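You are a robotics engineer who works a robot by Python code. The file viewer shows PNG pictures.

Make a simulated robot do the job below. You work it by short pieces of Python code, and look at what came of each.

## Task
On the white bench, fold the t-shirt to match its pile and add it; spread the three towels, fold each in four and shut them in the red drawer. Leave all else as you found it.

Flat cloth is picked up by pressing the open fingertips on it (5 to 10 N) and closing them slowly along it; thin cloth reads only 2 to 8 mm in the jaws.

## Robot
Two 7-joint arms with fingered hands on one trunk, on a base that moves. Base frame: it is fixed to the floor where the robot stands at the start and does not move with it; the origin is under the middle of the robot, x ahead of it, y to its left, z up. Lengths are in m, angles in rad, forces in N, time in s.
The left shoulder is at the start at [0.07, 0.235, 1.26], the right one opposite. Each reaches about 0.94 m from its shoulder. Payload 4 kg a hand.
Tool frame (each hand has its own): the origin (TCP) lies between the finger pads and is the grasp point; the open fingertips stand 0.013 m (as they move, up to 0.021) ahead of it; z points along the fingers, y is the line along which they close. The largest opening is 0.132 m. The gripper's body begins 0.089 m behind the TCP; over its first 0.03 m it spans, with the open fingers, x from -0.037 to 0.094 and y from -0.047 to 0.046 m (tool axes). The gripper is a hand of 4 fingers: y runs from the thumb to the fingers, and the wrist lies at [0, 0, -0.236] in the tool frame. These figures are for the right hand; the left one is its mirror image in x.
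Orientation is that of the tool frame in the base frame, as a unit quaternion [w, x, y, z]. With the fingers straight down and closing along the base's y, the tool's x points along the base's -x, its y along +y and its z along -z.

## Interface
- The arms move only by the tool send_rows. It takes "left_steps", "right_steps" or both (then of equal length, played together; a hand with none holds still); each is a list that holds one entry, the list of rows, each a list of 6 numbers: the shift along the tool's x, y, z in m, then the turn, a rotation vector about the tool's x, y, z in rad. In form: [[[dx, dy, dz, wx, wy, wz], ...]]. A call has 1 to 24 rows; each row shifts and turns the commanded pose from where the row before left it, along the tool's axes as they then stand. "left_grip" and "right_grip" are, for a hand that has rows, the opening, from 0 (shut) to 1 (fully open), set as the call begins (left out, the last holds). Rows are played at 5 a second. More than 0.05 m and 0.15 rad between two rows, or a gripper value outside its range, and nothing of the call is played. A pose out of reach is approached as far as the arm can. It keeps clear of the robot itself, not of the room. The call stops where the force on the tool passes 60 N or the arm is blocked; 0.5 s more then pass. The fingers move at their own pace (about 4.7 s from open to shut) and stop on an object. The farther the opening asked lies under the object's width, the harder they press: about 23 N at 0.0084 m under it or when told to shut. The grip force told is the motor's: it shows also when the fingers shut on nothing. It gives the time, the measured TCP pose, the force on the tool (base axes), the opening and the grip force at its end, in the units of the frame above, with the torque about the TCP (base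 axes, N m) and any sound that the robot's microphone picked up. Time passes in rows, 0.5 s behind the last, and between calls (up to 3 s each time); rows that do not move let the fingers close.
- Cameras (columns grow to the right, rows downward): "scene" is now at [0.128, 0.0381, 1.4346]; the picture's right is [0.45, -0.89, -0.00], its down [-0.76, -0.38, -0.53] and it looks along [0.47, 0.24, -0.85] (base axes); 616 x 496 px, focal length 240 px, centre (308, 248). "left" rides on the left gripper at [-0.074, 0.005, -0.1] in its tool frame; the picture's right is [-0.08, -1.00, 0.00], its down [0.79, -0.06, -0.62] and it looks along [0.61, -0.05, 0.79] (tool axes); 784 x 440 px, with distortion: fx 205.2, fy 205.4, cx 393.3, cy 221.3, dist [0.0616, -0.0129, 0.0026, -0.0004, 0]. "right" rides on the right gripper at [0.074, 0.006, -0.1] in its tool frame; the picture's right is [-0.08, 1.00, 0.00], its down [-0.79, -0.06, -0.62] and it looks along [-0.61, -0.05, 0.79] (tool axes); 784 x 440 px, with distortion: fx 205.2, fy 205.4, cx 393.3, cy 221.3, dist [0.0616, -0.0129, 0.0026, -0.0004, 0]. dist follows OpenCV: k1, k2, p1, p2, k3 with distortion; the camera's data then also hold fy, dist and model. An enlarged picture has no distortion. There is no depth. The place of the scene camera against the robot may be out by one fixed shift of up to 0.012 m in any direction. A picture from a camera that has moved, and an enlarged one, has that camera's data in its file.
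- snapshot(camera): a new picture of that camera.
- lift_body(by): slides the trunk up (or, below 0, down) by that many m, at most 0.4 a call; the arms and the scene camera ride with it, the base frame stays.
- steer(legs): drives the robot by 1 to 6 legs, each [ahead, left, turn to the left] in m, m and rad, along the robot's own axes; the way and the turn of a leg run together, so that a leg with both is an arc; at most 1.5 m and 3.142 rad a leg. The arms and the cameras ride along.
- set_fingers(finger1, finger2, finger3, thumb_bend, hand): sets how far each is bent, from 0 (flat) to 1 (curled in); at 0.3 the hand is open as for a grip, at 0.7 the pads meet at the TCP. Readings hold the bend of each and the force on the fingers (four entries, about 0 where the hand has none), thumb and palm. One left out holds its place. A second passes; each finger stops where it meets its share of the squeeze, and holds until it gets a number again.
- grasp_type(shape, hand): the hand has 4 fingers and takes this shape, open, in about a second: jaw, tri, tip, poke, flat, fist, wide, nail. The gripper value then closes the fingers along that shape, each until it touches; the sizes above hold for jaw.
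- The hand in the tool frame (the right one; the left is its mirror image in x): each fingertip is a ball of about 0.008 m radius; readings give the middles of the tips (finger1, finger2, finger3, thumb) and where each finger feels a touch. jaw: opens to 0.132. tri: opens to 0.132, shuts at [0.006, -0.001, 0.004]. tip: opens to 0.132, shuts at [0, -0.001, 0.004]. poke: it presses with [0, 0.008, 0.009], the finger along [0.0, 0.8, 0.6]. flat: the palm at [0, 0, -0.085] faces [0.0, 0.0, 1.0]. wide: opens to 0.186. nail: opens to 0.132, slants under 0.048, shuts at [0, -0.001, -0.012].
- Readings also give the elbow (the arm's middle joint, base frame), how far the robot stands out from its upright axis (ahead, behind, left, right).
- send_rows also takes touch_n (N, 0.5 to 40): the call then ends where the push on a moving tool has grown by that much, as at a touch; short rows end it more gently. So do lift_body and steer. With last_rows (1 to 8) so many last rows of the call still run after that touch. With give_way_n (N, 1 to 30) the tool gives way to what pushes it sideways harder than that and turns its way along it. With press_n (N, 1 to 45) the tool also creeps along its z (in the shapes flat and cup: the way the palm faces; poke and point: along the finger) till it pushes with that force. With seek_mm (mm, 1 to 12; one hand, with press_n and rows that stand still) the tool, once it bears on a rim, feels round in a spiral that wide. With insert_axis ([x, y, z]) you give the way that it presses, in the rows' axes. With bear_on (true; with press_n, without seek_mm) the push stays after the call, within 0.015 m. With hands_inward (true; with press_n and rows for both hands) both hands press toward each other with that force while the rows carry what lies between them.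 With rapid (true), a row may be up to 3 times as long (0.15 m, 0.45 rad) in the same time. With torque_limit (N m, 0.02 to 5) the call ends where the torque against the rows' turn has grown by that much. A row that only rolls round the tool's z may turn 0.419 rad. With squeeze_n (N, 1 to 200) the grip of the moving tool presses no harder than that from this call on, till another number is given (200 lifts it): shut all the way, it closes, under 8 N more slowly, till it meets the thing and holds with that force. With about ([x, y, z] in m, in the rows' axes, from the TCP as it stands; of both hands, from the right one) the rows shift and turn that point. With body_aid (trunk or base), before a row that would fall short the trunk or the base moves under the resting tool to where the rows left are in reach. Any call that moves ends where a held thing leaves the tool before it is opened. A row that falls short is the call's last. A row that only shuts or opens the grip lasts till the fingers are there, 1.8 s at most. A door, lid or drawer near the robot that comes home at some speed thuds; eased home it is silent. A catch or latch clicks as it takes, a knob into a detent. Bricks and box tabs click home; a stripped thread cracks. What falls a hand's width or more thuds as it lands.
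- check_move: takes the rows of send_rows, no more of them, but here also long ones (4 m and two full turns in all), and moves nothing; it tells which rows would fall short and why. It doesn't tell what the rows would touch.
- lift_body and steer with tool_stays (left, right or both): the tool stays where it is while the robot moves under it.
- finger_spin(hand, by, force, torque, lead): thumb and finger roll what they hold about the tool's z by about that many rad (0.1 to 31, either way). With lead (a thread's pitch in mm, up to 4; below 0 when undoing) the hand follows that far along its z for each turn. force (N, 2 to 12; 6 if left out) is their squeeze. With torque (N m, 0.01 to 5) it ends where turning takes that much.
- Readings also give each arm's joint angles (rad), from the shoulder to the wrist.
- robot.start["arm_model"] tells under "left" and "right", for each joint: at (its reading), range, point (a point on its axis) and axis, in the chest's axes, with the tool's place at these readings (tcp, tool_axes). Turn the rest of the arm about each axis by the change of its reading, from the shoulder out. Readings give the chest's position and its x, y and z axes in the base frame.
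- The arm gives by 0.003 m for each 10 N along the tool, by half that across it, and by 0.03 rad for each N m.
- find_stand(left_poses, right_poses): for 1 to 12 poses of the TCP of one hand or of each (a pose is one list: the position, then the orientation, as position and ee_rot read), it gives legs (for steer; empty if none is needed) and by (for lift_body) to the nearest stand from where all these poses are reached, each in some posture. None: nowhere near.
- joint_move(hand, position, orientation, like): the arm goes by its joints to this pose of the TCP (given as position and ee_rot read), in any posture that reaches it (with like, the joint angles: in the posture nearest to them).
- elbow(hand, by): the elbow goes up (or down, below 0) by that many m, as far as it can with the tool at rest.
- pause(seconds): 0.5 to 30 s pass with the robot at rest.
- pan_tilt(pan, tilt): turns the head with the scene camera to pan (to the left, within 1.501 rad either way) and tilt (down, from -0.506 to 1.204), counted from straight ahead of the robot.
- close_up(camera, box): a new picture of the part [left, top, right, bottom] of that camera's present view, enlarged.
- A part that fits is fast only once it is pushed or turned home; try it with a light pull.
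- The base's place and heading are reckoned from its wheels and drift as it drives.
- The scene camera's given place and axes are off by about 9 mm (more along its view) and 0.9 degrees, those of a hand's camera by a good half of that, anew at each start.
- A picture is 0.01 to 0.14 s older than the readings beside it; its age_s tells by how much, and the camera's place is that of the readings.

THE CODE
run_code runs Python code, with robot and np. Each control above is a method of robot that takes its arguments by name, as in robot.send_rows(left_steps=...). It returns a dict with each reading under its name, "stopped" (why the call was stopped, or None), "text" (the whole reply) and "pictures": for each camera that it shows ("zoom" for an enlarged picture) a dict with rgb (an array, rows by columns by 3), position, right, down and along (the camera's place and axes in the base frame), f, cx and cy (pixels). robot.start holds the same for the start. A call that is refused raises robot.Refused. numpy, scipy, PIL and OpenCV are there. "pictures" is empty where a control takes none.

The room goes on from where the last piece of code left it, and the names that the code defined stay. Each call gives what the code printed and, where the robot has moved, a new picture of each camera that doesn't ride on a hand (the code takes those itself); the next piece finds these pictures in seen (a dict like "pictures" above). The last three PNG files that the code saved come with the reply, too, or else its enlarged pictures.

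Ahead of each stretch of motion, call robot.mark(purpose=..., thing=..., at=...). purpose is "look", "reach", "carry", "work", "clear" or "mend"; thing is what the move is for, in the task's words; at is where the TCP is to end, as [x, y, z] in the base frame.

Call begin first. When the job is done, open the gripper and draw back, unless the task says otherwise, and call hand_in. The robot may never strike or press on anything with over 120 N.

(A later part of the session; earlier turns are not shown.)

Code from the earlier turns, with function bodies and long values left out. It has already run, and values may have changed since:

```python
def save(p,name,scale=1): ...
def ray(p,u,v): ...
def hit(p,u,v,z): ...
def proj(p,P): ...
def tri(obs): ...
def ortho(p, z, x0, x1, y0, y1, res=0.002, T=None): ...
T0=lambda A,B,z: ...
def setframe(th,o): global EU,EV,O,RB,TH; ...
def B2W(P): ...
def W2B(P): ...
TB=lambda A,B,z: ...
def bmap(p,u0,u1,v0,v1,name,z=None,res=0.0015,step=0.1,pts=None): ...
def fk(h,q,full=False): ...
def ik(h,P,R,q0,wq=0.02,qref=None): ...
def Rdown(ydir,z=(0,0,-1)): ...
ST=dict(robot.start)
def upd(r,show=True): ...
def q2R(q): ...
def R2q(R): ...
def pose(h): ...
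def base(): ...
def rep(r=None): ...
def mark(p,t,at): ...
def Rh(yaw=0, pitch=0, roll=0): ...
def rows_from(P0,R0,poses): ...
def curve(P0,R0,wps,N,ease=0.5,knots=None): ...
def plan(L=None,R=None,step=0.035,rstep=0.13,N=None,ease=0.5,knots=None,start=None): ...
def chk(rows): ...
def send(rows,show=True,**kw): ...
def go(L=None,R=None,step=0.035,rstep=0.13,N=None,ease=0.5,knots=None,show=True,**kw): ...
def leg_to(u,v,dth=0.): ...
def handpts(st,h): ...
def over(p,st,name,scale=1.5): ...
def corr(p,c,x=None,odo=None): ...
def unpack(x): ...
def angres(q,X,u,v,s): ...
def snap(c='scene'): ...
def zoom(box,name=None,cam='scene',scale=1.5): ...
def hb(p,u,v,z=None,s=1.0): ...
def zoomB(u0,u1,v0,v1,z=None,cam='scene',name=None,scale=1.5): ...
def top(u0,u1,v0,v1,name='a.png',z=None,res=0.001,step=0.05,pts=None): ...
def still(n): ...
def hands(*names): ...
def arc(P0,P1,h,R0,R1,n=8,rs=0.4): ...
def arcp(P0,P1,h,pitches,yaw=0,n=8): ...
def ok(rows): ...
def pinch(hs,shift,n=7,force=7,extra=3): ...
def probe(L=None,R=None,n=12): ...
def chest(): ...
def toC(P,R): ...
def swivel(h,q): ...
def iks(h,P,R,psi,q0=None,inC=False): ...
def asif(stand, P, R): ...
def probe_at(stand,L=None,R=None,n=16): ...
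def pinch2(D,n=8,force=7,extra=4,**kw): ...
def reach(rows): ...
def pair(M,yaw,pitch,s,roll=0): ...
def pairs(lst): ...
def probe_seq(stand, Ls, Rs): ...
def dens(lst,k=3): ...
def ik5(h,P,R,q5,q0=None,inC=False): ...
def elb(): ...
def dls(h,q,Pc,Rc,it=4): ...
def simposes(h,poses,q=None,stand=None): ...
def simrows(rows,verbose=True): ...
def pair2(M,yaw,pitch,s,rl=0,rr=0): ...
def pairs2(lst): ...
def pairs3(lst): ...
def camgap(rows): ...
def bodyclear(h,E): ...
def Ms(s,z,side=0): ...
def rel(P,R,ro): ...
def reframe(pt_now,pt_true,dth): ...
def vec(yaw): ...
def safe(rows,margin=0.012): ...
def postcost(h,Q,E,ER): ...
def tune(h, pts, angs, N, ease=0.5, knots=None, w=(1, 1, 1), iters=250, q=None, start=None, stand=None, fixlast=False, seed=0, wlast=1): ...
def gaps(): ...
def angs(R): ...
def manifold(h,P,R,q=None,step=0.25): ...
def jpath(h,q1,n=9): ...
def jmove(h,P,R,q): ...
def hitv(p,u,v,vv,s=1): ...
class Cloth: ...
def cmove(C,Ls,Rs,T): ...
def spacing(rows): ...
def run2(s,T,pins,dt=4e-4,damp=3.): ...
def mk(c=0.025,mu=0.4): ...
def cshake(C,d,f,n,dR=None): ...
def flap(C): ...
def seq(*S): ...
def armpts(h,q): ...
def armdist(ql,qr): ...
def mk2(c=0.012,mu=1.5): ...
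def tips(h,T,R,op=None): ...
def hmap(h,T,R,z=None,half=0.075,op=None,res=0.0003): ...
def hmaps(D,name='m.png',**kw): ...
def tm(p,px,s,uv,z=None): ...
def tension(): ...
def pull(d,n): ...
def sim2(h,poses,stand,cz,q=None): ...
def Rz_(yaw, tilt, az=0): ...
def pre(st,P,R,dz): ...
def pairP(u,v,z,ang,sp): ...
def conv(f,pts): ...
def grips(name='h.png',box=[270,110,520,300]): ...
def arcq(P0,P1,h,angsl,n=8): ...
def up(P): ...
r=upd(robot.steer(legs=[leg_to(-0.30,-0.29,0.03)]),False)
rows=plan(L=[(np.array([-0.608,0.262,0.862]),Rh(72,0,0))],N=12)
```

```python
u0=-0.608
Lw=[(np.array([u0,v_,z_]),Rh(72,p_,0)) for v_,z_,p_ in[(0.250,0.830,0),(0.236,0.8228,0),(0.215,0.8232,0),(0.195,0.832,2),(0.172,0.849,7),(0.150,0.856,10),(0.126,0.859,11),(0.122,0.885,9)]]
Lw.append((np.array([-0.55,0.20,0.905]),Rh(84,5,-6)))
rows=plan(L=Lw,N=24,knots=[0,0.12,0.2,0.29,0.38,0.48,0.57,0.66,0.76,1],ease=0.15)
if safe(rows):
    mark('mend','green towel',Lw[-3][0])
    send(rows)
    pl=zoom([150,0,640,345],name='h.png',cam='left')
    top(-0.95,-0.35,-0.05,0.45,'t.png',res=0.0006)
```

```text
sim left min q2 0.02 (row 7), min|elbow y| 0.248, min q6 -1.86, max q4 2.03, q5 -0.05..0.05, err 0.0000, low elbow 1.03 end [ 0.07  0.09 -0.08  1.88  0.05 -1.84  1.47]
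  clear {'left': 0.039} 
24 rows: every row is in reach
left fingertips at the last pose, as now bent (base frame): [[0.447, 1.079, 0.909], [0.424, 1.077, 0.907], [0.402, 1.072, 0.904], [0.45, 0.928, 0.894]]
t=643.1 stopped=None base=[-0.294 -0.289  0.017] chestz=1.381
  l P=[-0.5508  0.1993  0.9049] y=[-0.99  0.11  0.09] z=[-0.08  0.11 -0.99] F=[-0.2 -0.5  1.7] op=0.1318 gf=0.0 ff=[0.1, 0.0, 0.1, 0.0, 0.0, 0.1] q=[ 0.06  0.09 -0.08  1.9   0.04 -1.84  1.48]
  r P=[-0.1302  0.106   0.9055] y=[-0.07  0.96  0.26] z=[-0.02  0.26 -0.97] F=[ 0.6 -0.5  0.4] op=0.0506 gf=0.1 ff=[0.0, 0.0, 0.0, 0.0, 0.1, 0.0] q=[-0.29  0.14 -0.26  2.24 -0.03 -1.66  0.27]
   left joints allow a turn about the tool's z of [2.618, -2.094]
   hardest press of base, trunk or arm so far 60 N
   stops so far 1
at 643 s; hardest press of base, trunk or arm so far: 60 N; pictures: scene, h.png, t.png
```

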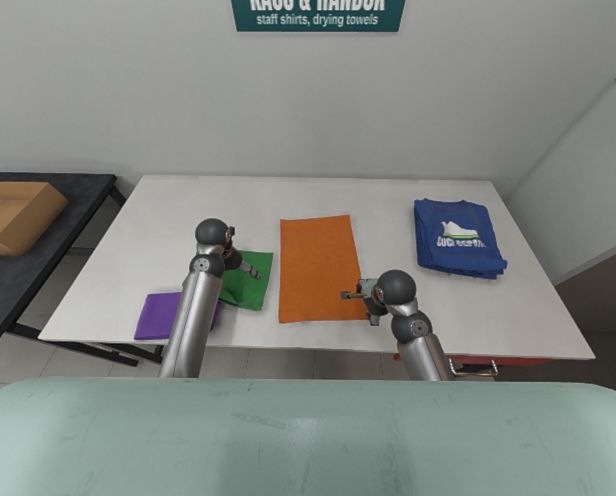

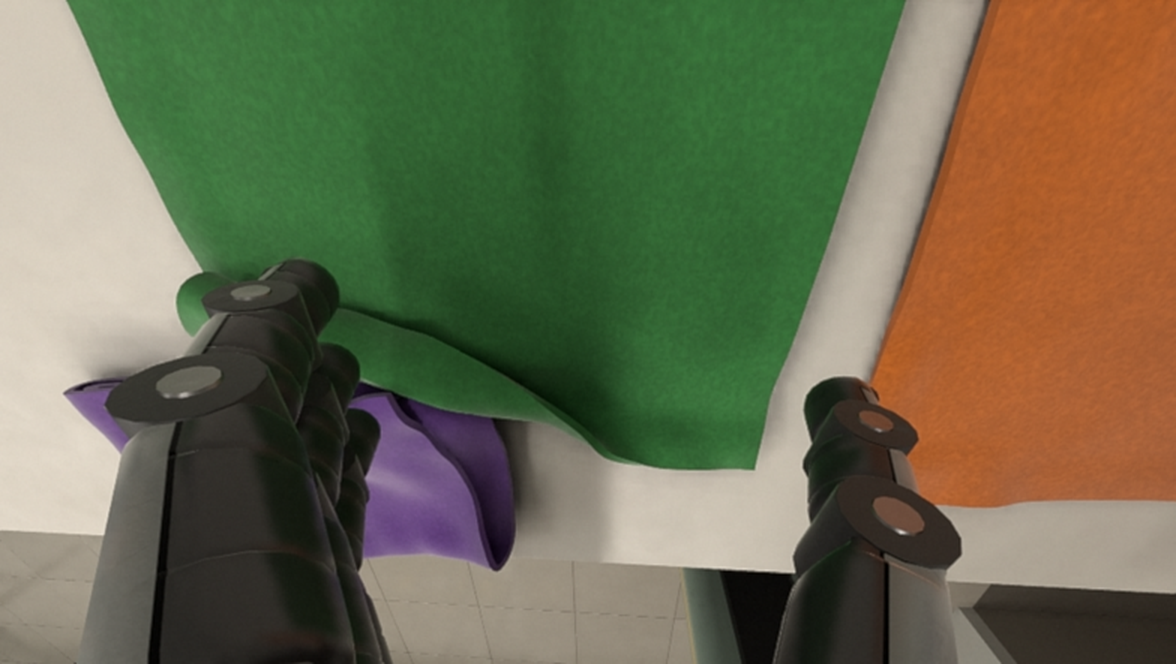

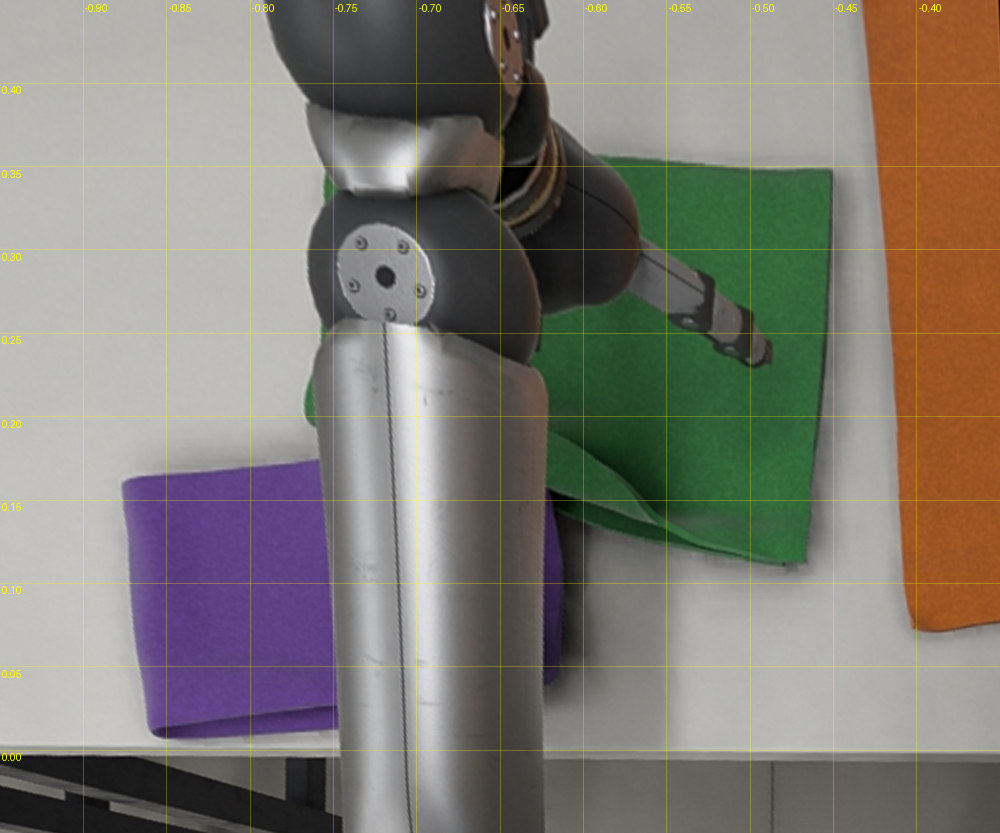

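```python
Rt=Rh(86,20,-3); off=Rt@np.array(ST['left_fingertips'][3])
path=[(-0.535,0.195,0.845),(-0.555,0.180,0.813),(-0.61,0.181,0.817),(-0.67,0.186,0.822),(-0.725,0.188,0.820),(-0.748,0.170,0.829),(-0.752,0.125,0.831),(-0.745,0.115,0.865)]
Lw=[(np.array([u_,v_,z_+0.009])-off,Rt) for u_,v_,z_ in path]
Lw.append((np.array([-0.66,0.21,0.93]),Rh(86,8,-8)))
rows=plan(L=Lw,N=24,knots=[0,0.13,0.22,0.33,0.44,0.55,0.63,0.72,0.8,1],ease=0.1); print(len(rows['left']))
if safe(rows):
    mark('mend','green towel',Lw[-3][0])
    send(rows)
    pl=zoom([150,0,640,345],name='h.png',cam='left')
    top(-0.95,-0.35,-0.05,0.45,'t.png',res=0.0006)
```

```text
27
  sim left min q2 0.09 (row 27), min|elbow y| 0.274, min q6 -1.83, max q4 1.93, q5 -0.13..0.04, err 0.0000, low elbow 1.04 end [ 0.11  0.09  0.2   1.87 -0.09 -1.83  1.35]
  clear {'left': 0.039} 
only first 24 of 27
27 rows: every row is in reach
left fingertips at the last pose, as now bent (base frame): [[0.329, 1.271, 0.937], [0.306, 1.268, 0.935], [0.284, 1.263, 0.933], [0.337, 1.124, 0.899]]
t=649.6 stopped=None base=[-0.294 -0.289  0.017] chestz=1.380
  l P=[-0.66    0.2094  0.9302] y=[-0.99  0.07  0.14] z=[-0.13  0.15 -0.98] F=[ 0.2 -0.6  1.5] op=0.1318 gf=0.1 ff=[0.1, 0.0, 0.0, 0.1, 0.1, 0.1] q=[ 0.1   0.09  0.2   1.89 -0.08 -1.83  1.34]
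  r P=[-0.1305  0.1058  0.9057] y=[-0.07  0.96  0.26] z=[-0.02  0.26 -0.97] F=[ 0.5 -0.4  0.5] op=0.0506 gf=0.1 ff=[0.0, 0.1, 0.0, 0.0, 0.1, 0.1] q=[-0.29  0.14 -0.26  2.24 -0.03 -1.66  0.27]
   left joints allow a turn about the tool's z of [3.316, -2.443]
   hardest press of base, trunk or arm so far 60 N
   stops so far 1
at 650 s; hardest press of base, trunk or arm so far: 60 N; pictures: scene, h.png, t.png
```

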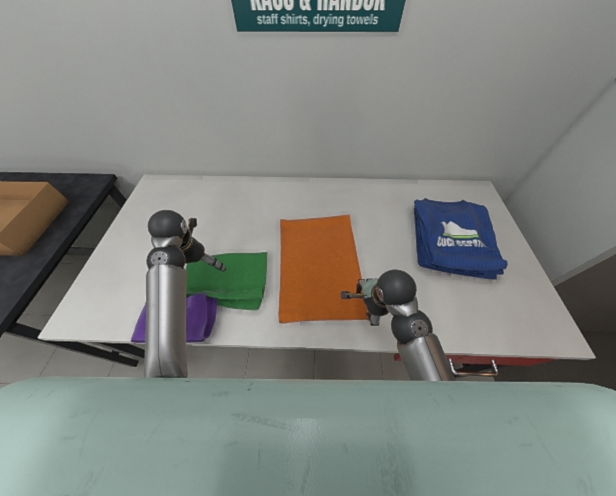

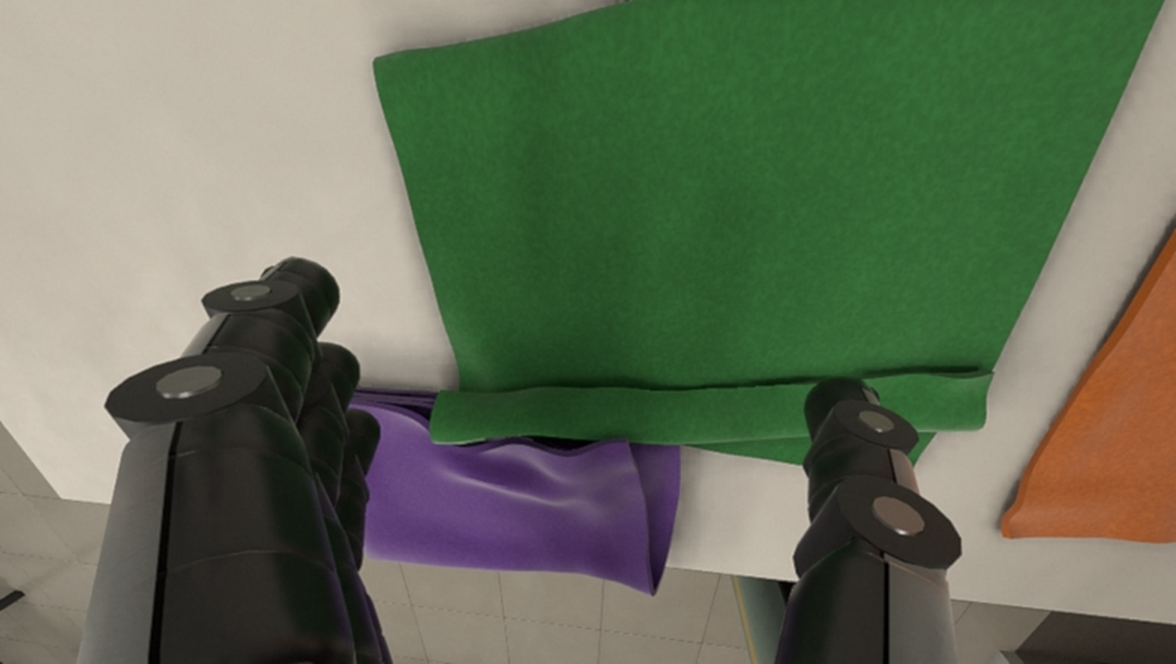

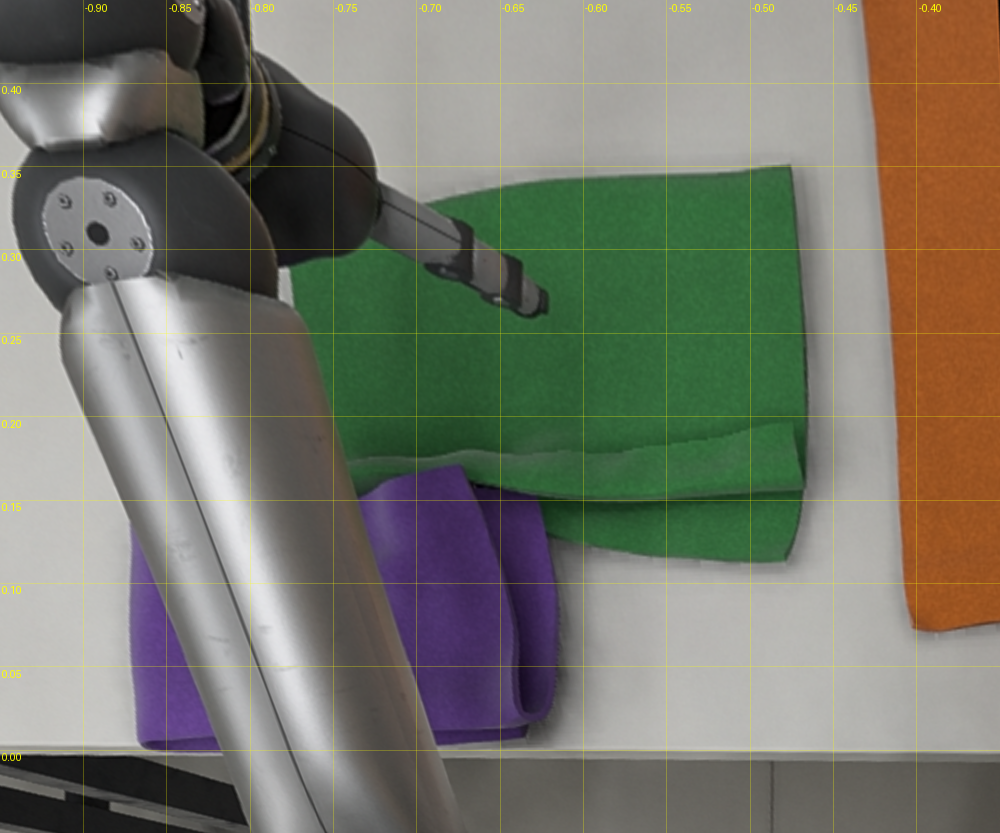

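```python
u0=-0.541
Lw=[(np.array([-0.57,0.235,0.885]),Rh(81,2,-3))]+[(np.array([u0,v_,z_]),Rh(79,0,0)) for v_,z_ in[(0.237,0.840),(0.222,0.829),(0.200,0.8295),(0.182,0.838),(0.162,0.848),(0.140,0.846),(0.112,0.838),(0.100,0.868)]]
Lw+=[(np.array([-0.515,0.16,0.895]),Rh(85,4,-5)),(np.array([-0.495,0.235,0.88]),Rh(90,6,-3))]
rows=plan(L=Lw,N=38,knots=[0,0.2,0.34,0.40,0.46,0.52,0.58,0.63,0.70,0.77,0.88,1],ease=0.1); print(len(rows['left']))
if safe(rows):
    mark('mend','green towel',Lw[-4][0])
    send(rows,left_grip=0.38)
    pl=zoom([150,0,640,345],name='h.png',cam='left')
    top(-0.95,-0.35,-0.05,0.45,'t.png',res=0.0006)
    hmaps({'left':(np.array([-0.492,0.235,0.82]),Rh(90,8))},half=0.13)
```

```text
38
  sim left min q2 -0.03 (row 29), min|elbow y| 0.225, min q6 -1.86, max q4 2.04, q5 -0.09..-0.04, err 0.0000, low elbow 1.03 end [ 0.21  0.06 -0.21  1.65 -0.04 -1.81  1.79]
  clear {'left': 0.033} 
only first 24 of 38
38 rows: every row is in reach
left fingertips at the last pose, as now bent (base frame): [[0.396, 1.052, 0.84], [0.373, 1.051, 0.84], [0.35, 1.048, 0.84], [0.386, 0.9, 0.841]]
t=658.2 stopped=None base=[-0.294 -0.289  0.017] chestz=1.380
  l P=[-0.4945  0.2358  0.8796] y=[-0.99 -0.    0.1 ] z=[-0.1   0.05 -0.99] F=[-0.2 -0.2  1.5] op=0.0504 gf=0.0 ff=[0.1, 0.0, 0.0, 0.0, 0.0, 0.1] q=[ 0.21  0.06 -0.22  1.66 -0.03 -1.82  1.78]
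  r P=[-0.13    0.1057  0.9056] y=[-0.07  0.96  0.26] z=[-0.02  0.26 -0.97] F=[ 0.3 -0.2  0.6] op=0.0506 gf=0.0 ff=[0.0, 0.0, 0.1, 0.0, 0.0, 0.1] q=[-0.29  0.14 -0.26  2.24 -0.03 -1.66  0.27]
   left joints allow a turn about the tool's z of [2.618, -2.094]
   hardest press of base, trunk or arm so far 60 N
   stops so far 1
at 658 s; hardest press of base, trunk or arm so far: 60 N; pictures: scene, h.png, t.png, m.png
```

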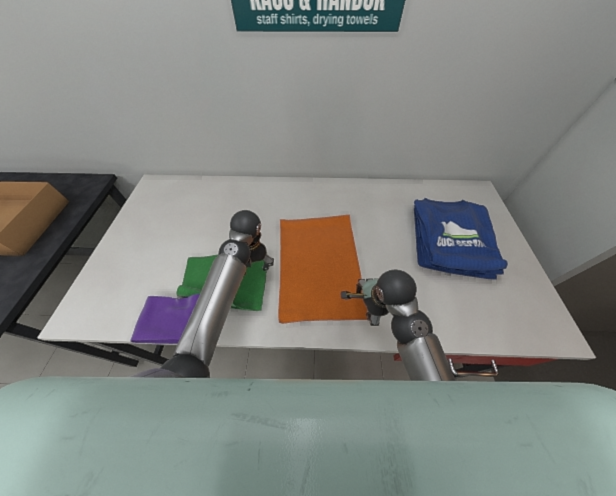

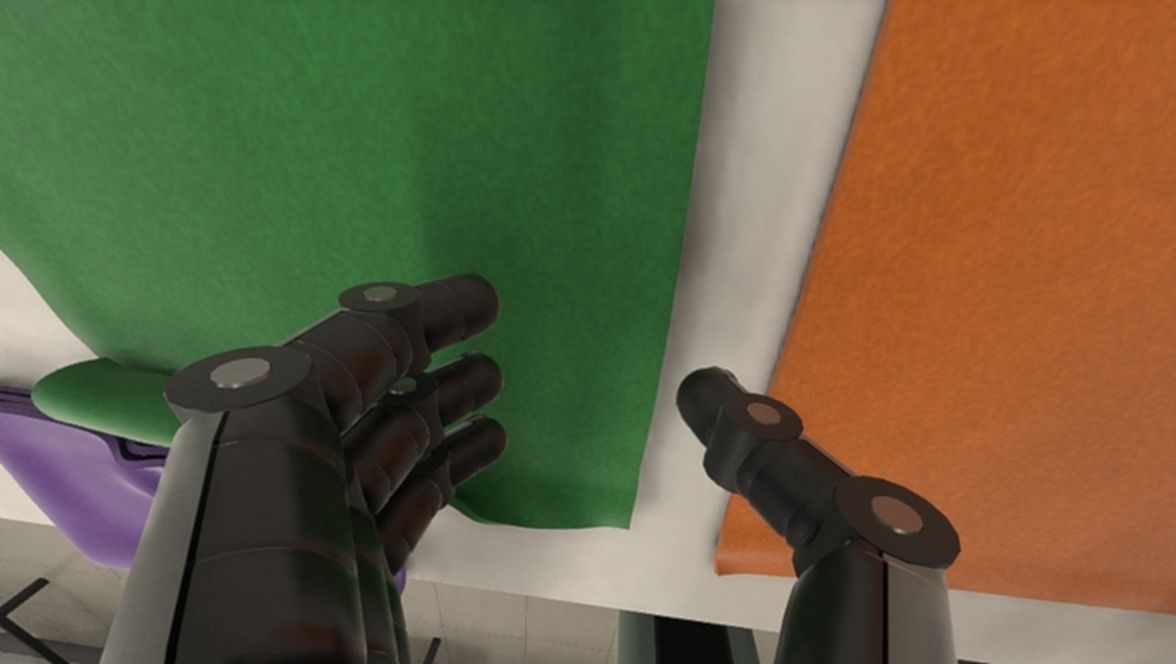

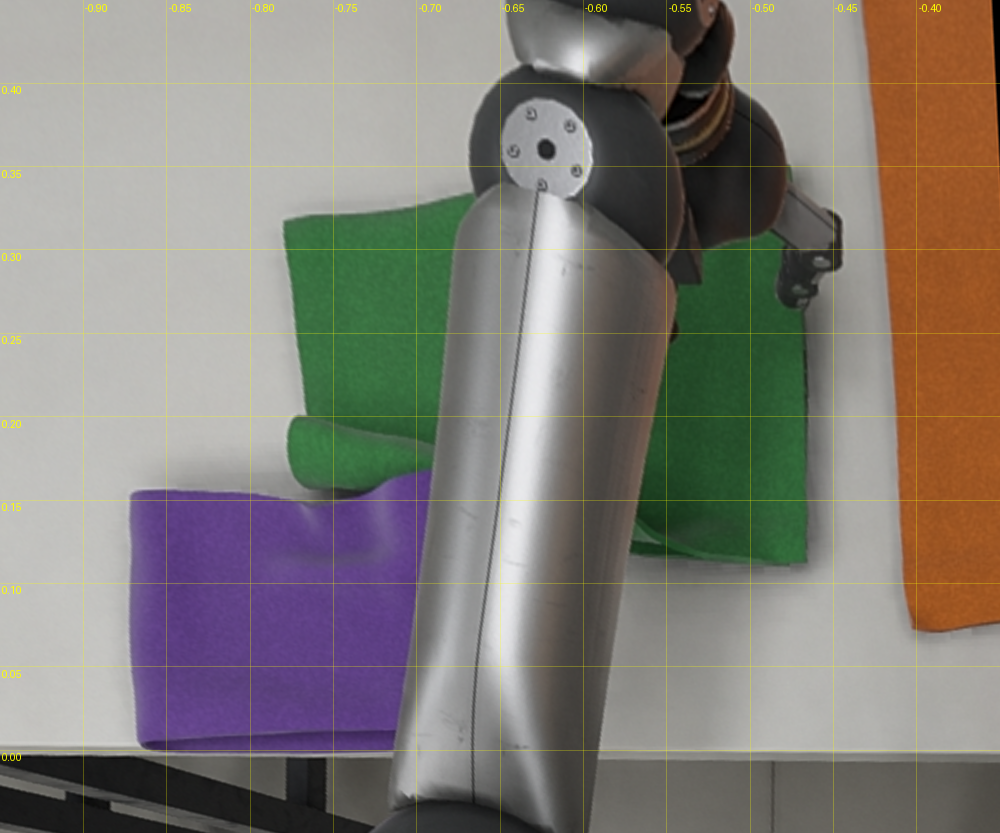

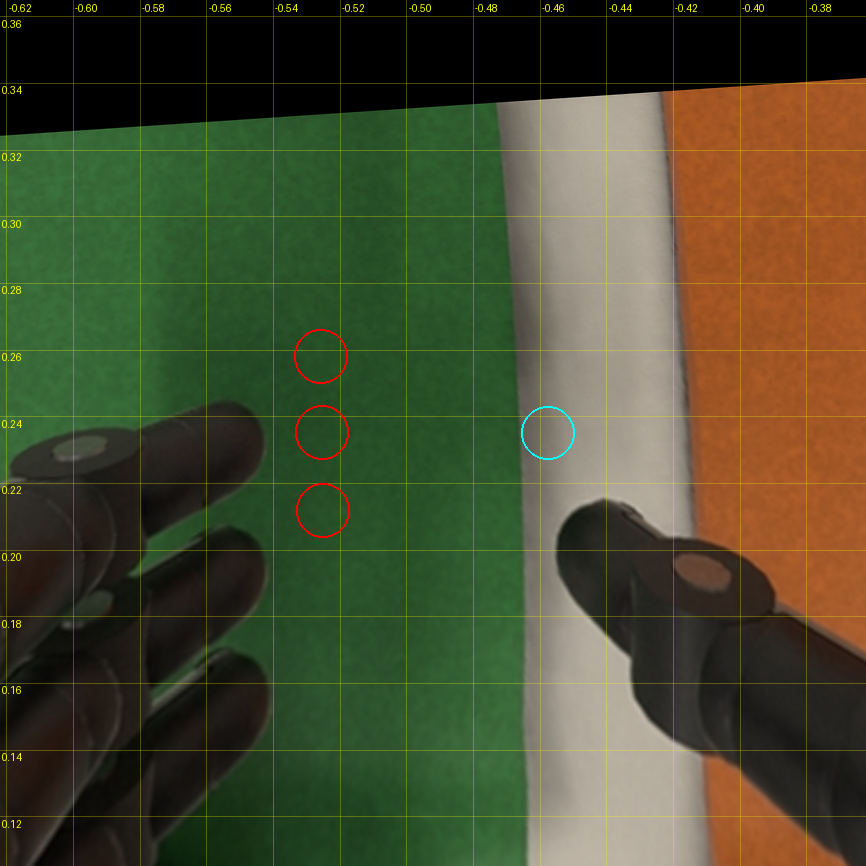

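```python
T2=np.array([-0.487,0.222,0])
rows=plan(L=[(T2+[0,0,0.826],Rh(92,8))],N=4)
mark('reach','green towel',T2+[0,0,0.82])
send(rows,show=False)
send({'left':still(4)},press_n=6.5,show=False)
print(pose('left')[0],ST['left_force'])
r=pinch2({'left':0.021*vec(92)},n=7,force=6.5,extra=6)
zoom([200,0,600,330],name='h.png',cam='left'); top(-0.95,-0.35,-0.05,0.45,'t.png',res=0.0006)
```

```text
[-0.488   0.2217  0.8215] [-0.7, -0.3, 1.8]
t=663.6 stopped=None base=[-0.294 -0.289  0.017] chestz=1.380
  l P=[-0.5105  0.2214  0.8211] y=[-0.99 -0.03  0.14] z=[-0.14 -0.   -0.99] F=[-0.5 -0.7  4.9] op=0.0000 gf=23.0 ff=[0.1, 0.0, 0.0, 0.0, 0.0, 0.0] q=[ 0.19  0.1  -0.26  1.53  0.   -1.72  1.82]
  r P=[-0.13    0.1061  0.9055] y=[-0.07  0.96  0.26] z=[-0.02  0.26 -0.97] F=[ 0.5 -0.2  0.4] op=0.0506 gf=0.0 ff=[0.1, 0.0, 0.1, 0.0, 0.0, 0.0] q=[-0.29  0.14 -0.26  2.24 -0.03 -1.66  0.27]
   left_mean force [-1.06, 0.84, 7.08]
   right_mean force [-0.14, -0.5, 0.45]
   left joints allow a turn about the tool's z of [5.934, -2.269]
   hardest press of base, trunk or arm so far 60 N
   stops so far 1
left gap f2-thumb 0.0211 [ 0.0014  0.0098 -0.0022 -0.0111]
at 664 s; hardest press of base, trunk or arm so far: 60 N; pictures: scene, h.png, t.png
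```

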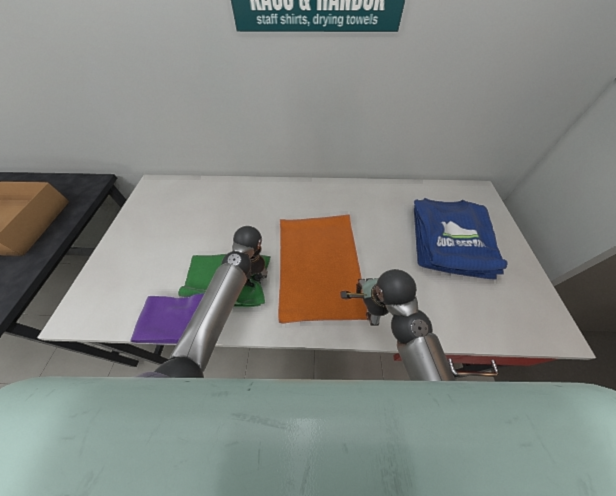

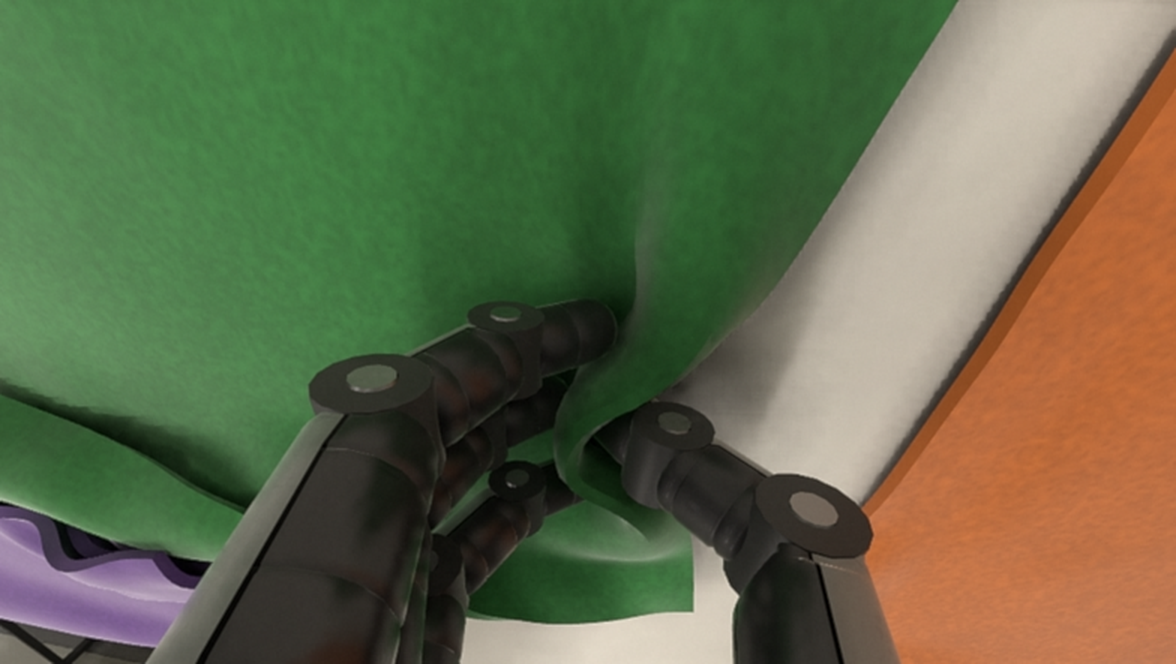

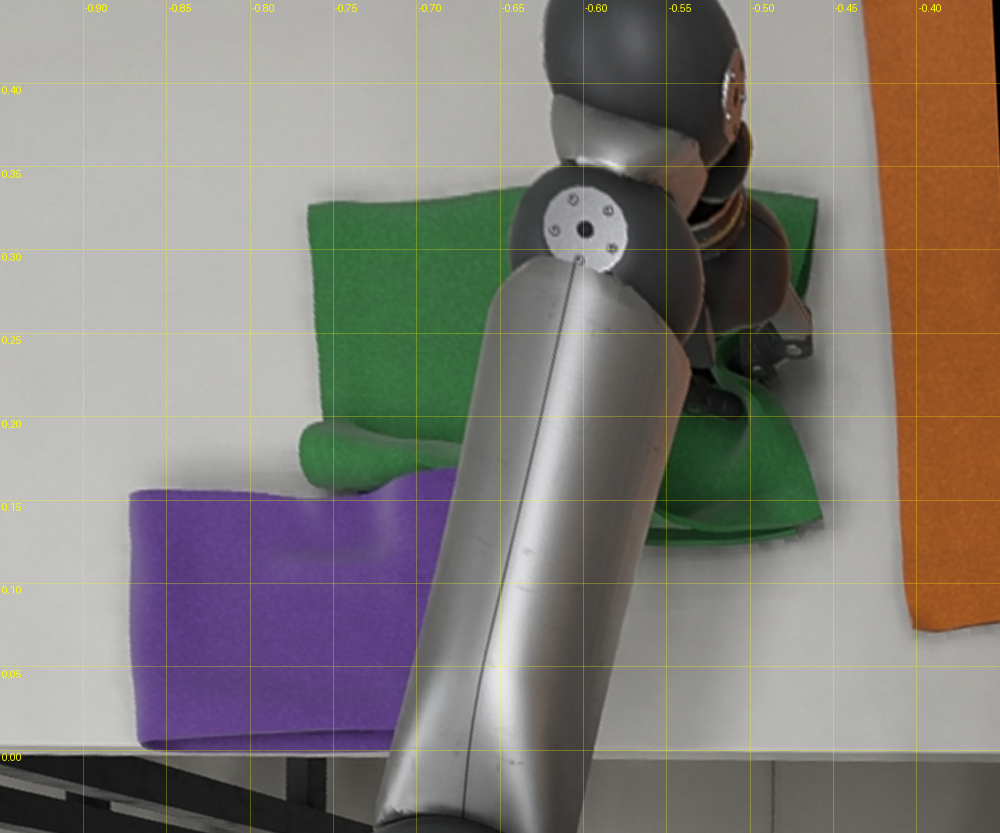

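```python
zoom([350,160,460,290],name='h.png',cam='left',scale=1.5); zoomB(-0.58,-0.42,0.10,0.36,name='z.png',scale=1.6)
```

```text
at 664 s; hardest press of base, trunk or arm so far: 60 N; pictures: h.png, z.png
```

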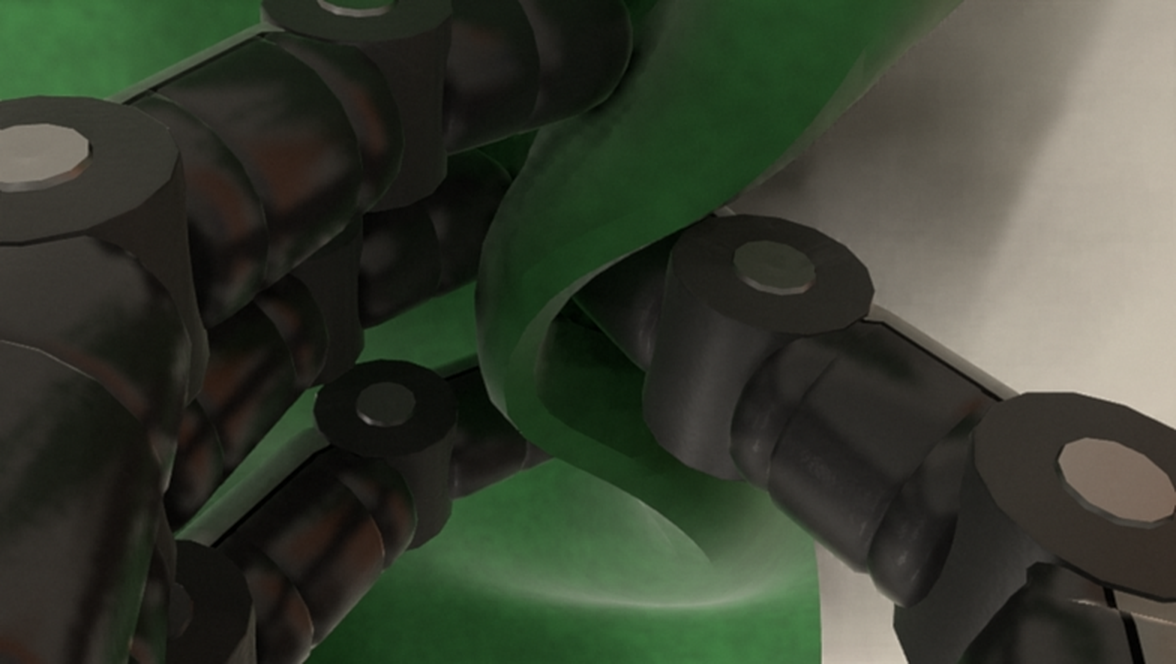

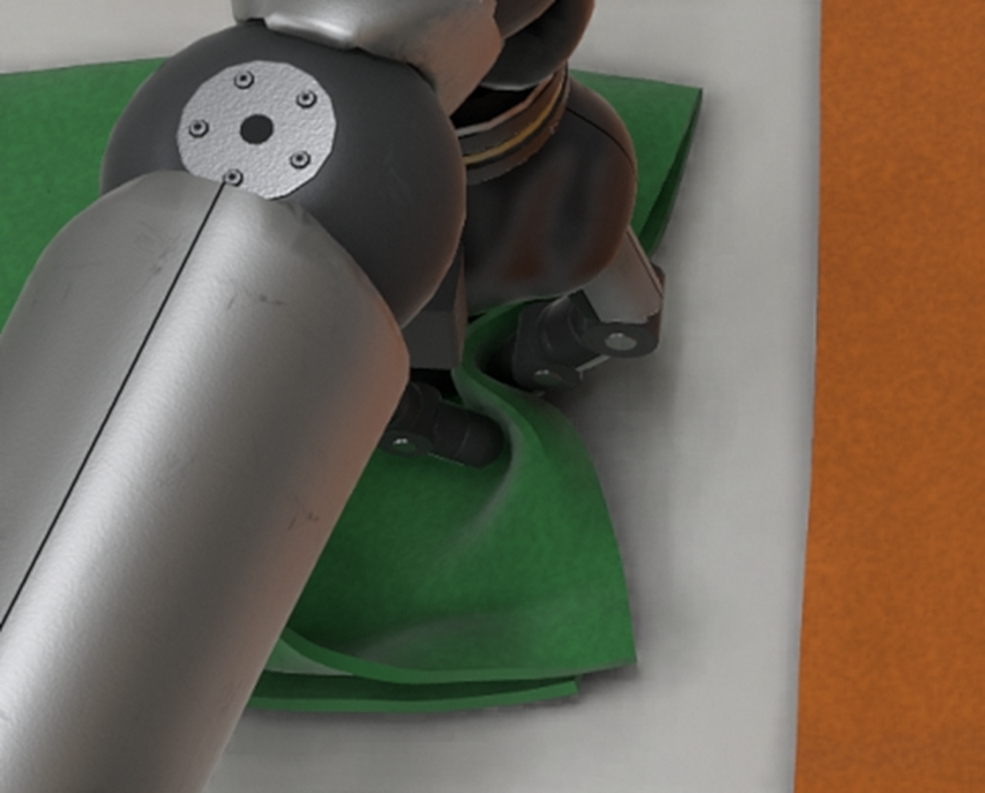

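```python
P0,R0_=pose('left'); E2=np.array([-0.716,0.216,0.853])
rows=plan(L=arcq(P0,E2,0.068,[(92,8,0),(92,6,0),(93,-4,3),(94,-16,6),(94,-26,8)]),N=14,ease=0.3,knots=np.linspace(0,1,9))
if safe(rows):
    mark('work','green towel',E2)
    rest={'left':rows['left'][5:]}
    send({'left':rows['left'][:5]}); gaps()
    zoom([200,0,600,330],name='h.png',cam='left'); zoomB(-0.66,-0.42,0.08,0.40,name='z.png',scale=1.5)
```

```text
sim left min q2 -0.01 (row 8), min|elbow y| 0.241, min q6 -2.01, max q4 1.67, q5 -0.04..0.09, err 0.0039, low elbow 1.05 end [ 0.53  0.11  0.73  1.08  0.06 -1.94  0.9 ]
  clear {'left': 0.039} 
14 rows: every row is in reach
left fingertips at the last pose, as now bent (base frame): [[0.429, 1.171, 0.844], [0.404, 1.171, 0.842], [0.386, 1.156, 0.853], [0.411, 1.155, 0.853]]
t=665.1 stopped=None base=[-0.294 -0.289  0.017] chestz=1.380
  l P=[-0.5624  0.2199  0.8871] y=[-1.   -0.04  0.04] z=[-0.04 -0.03 -1.  ] F=[ 0.1 -0.3  1.4] op=0.0000 gf=23.0 ff=[0.1, 0.0, 0.0, 0.0, 0.0, 0.0] q=[ 0.19  0.04  0.    1.68 -0.01 -1.9   1.59]
  r P=[-0.1302  0.1064  0.9054] y=[-0.07  0.96  0.26] z=[-0.02  0.26 -0.97] F=[ 0.5 -0.2  0.4] op=0.0506 gf=0.1 ff=[0.1, 0.0, 0.0, 0.0, 0.1, 0.1] q=[-0.29  0.14 -0.26  2.24 -0.03 -1.66  0.27]
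   left joints allow a turn about the tool's z of [2.443, -2.094]
   hardest press of base, trunk or arm so far 60 N
   stops so far 1
left gap 0.0197 [ 0.0001  0.0098 -0.0042 -0.0097]
right gap 0.0679 [ 0.0332  0.033   0.0326 -0.0349]
at 666 s; hardest press of base, trunk or arm so far: 60 N; pictures: scene, h.png, z.png
```

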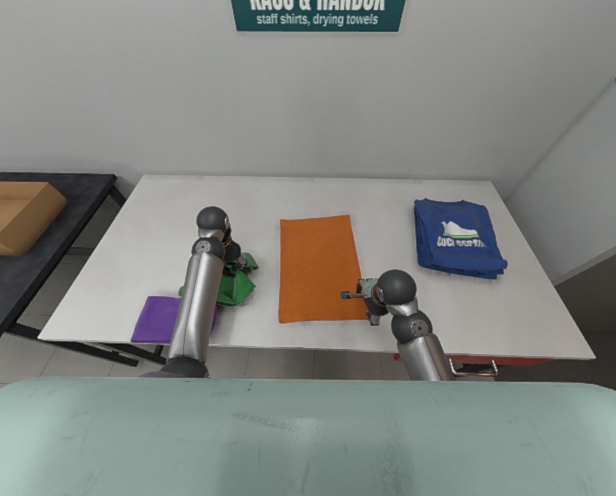

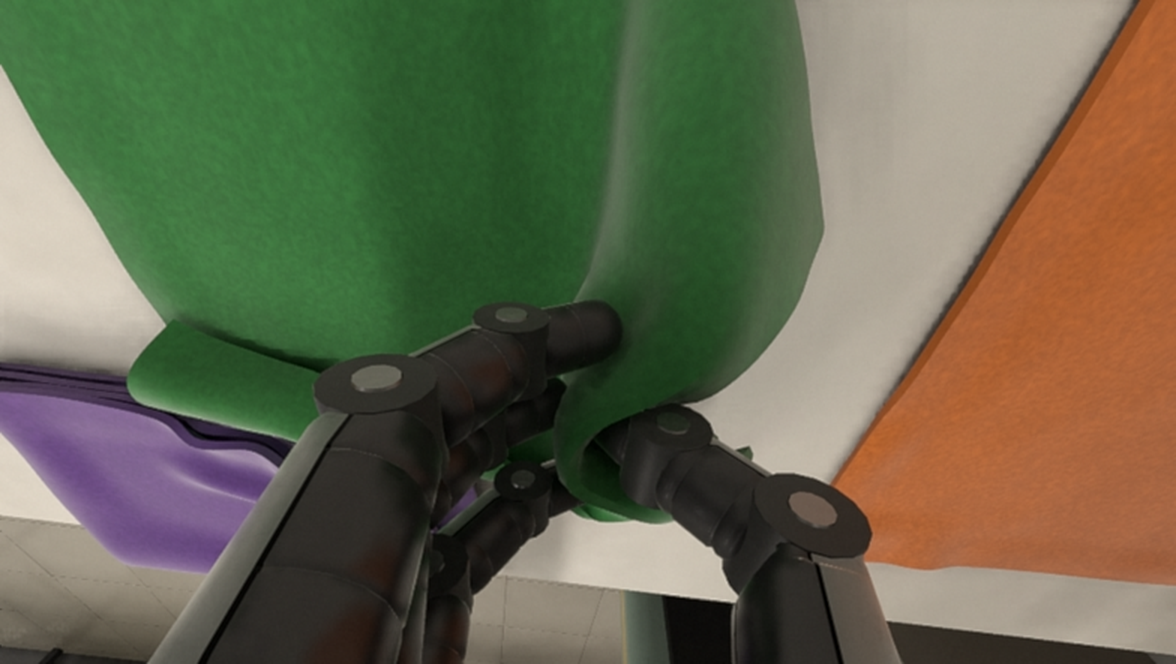

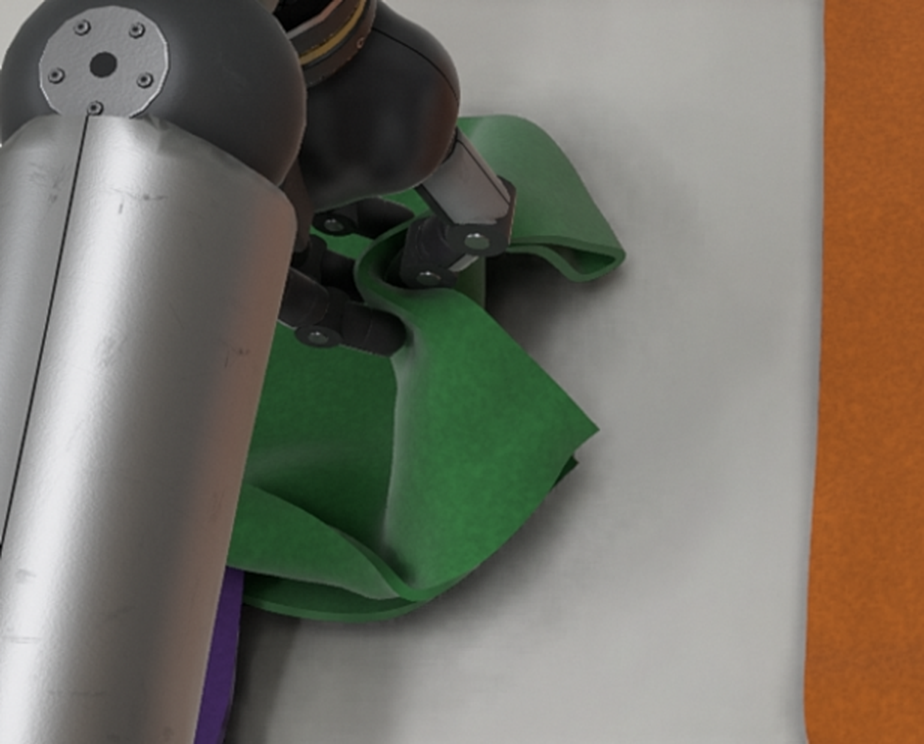

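```python
send(rest); gaps()
zoom([200,0,600,330],name='h.png',cam='left'); zoomB(-0.85,-0.5,0.05,0.40,name='z.png',scale=1.5)
```

```text
t=669.0 stopped=None base=[-0.294 -0.289  0.017] chestz=1.379
  l P=[-0.7164  0.2157  0.8512] y=[-0.9  -0.07 -0.44] z=[ 0.45 -0.11 -0.89] F=[ 0.5 -0.4  1.5] op=0.0000 gf=23.3 ff=[0.1, 0.0, 0.0, 0.0, 0.0, 0.0] q=[ 0.52  0.1   0.74  1.11  0.05 -1.95  0.9 ]
  r P=[-0.1309  0.1063  0.9055] y=[-0.07  0.96  0.26] z=[-0.02  0.26 -0.97] F=[ 0.5 -0.1  0.3] op=0.0506 gf=0.0 ff=[0.0, 0.1, 0.0, 0.0, 0.0, 0.0] q=[-0.29  0.14 -0.26  2.24 -0.03 -1.67  0.27]
   left joints allow a turn about the tool's z of [4.712, -3.316]
   hardest press of base, trunk or arm so far 60 N
   stops so far 1
left gap 0.0197 [-0.0014  0.0098 -0.0059 -0.0097]
right gap 0.0679 [ 0.0332  0.033   0.0326 -0.0349]
at 669 s; hardest press of base, trunk or arm so far: 60 N; pictures: scene, h.png, z.png
```

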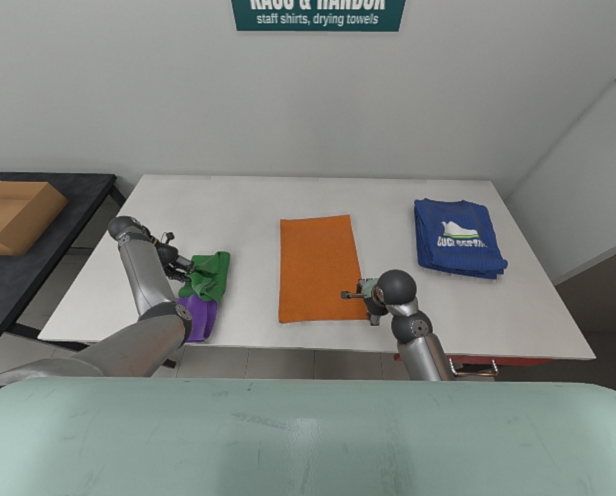

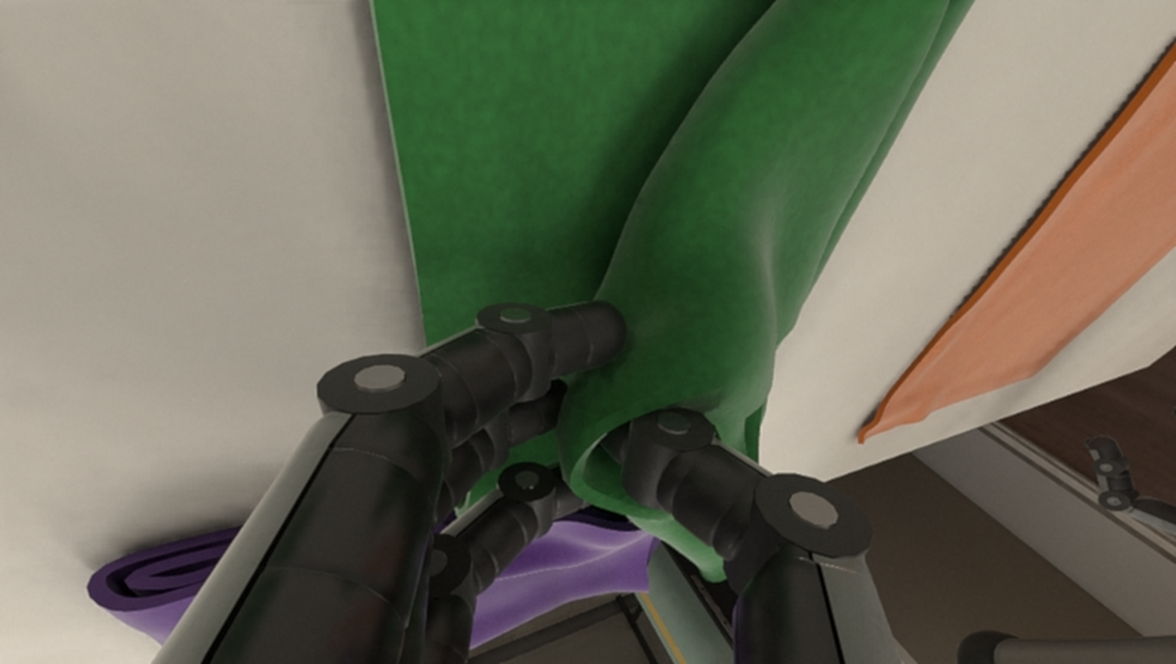

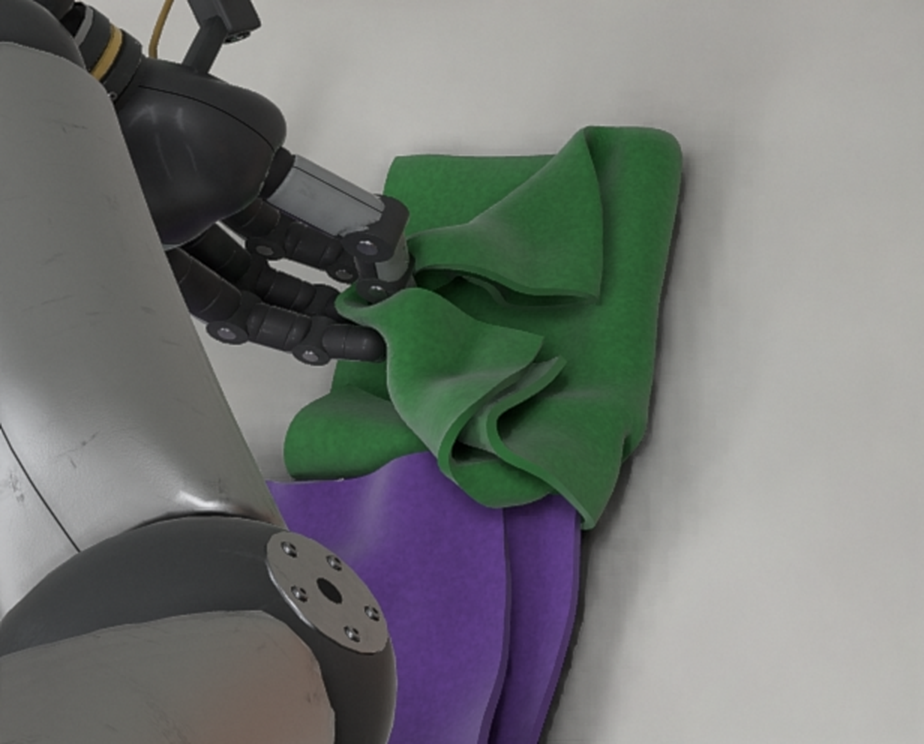

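```python
PL,RL=pose('left')
Lw=[(PL+[-0.020,0,0.002],Rh(94,-14,4)),(PL+[-0.075,-0.003,0.0],Rh(94,6,0)),(PL+[-0.092,-0.003,0.03],Rh(94,10,-3)),(np.array([-0.77,0.215,0.92]),Rh(88,6,-6)),(np.array([-0.70,0.215,0.93]),Rh(80,6,-8))]
rows=plan(L=Lw,N=19,knots=[0,0.28,0.52,0.66,0.83,1],ease=0.15)
if safe(rows):
    mark('clear','green towel',Lw[-1][0])
    send(rows,left_grip=0.45)
    pl=zoom([200,0,600,330],name='h.png',cam='left'); ps_=zoomB(-0.85,-0.5,0.05,0.40,name='z.png',scale=1.5)
    bmap(pl,-0.85,-0.55,0.06,0.36,'m.png',0.83,0.0004,0.02)
```

```text
sim left min q2 0.08 (row 19), min|elbow y| 0.273, min q6 -1.93, max q4 1.82, q5 0.02..0.09, err 0.0000, low elbow 1.04 end [ 0.16  0.08  0.32  1.82  0.02 -1.82  1.03]
  clear {'left': 0.039} 
19 rows: every row is in reach
left fingertips at the last pose, as now bent (base frame): [[0.434, 1.151, 0.93], [0.411, 1.16, 0.925], [0.389, 1.143, 0.925], [0.412, 1.14, 0.926]]
t=673.4 stopped=None base=[-0.294 -0.289  0.017] chestz=1.379
  l P=[-0.6993  0.2144  0.93  ] y=[-0.98  0.17  0.1 ] z=[-0.08  0.15 -0.99] F=[ 0.2 -0.8  1.3] op=0.0597 gf=0.1 ff=[0.0, 0.1, 0.0, 0.0, 0.0, 0.0] q=[ 0.16  0.09  0.31  1.83  0.05 -1.83  1.  ]
  r P=[-0.1302  0.1061  0.9055] y=[-0.07  0.96  0.26] z=[-0.02  0.26 -0.97] F=[ 0.6 -0.2  0.5] op=0.0506 gf=0.1 ff=[0.0, 0.0, 0.0, 0.0, 0.0, 0.0] q=[-0.29  0.14 -0.26  2.24 -0.03 -1.67  0.27]
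   left joints allow a turn about the tool's z of [4.712, -2.618]
   hardest press of base, trunk or arm so far 60 N
   stops so far 1
at 673 s; hardest press of base, trunk or arm so far: 60 N; pictures: scene, h.png, z.png, m.png
```

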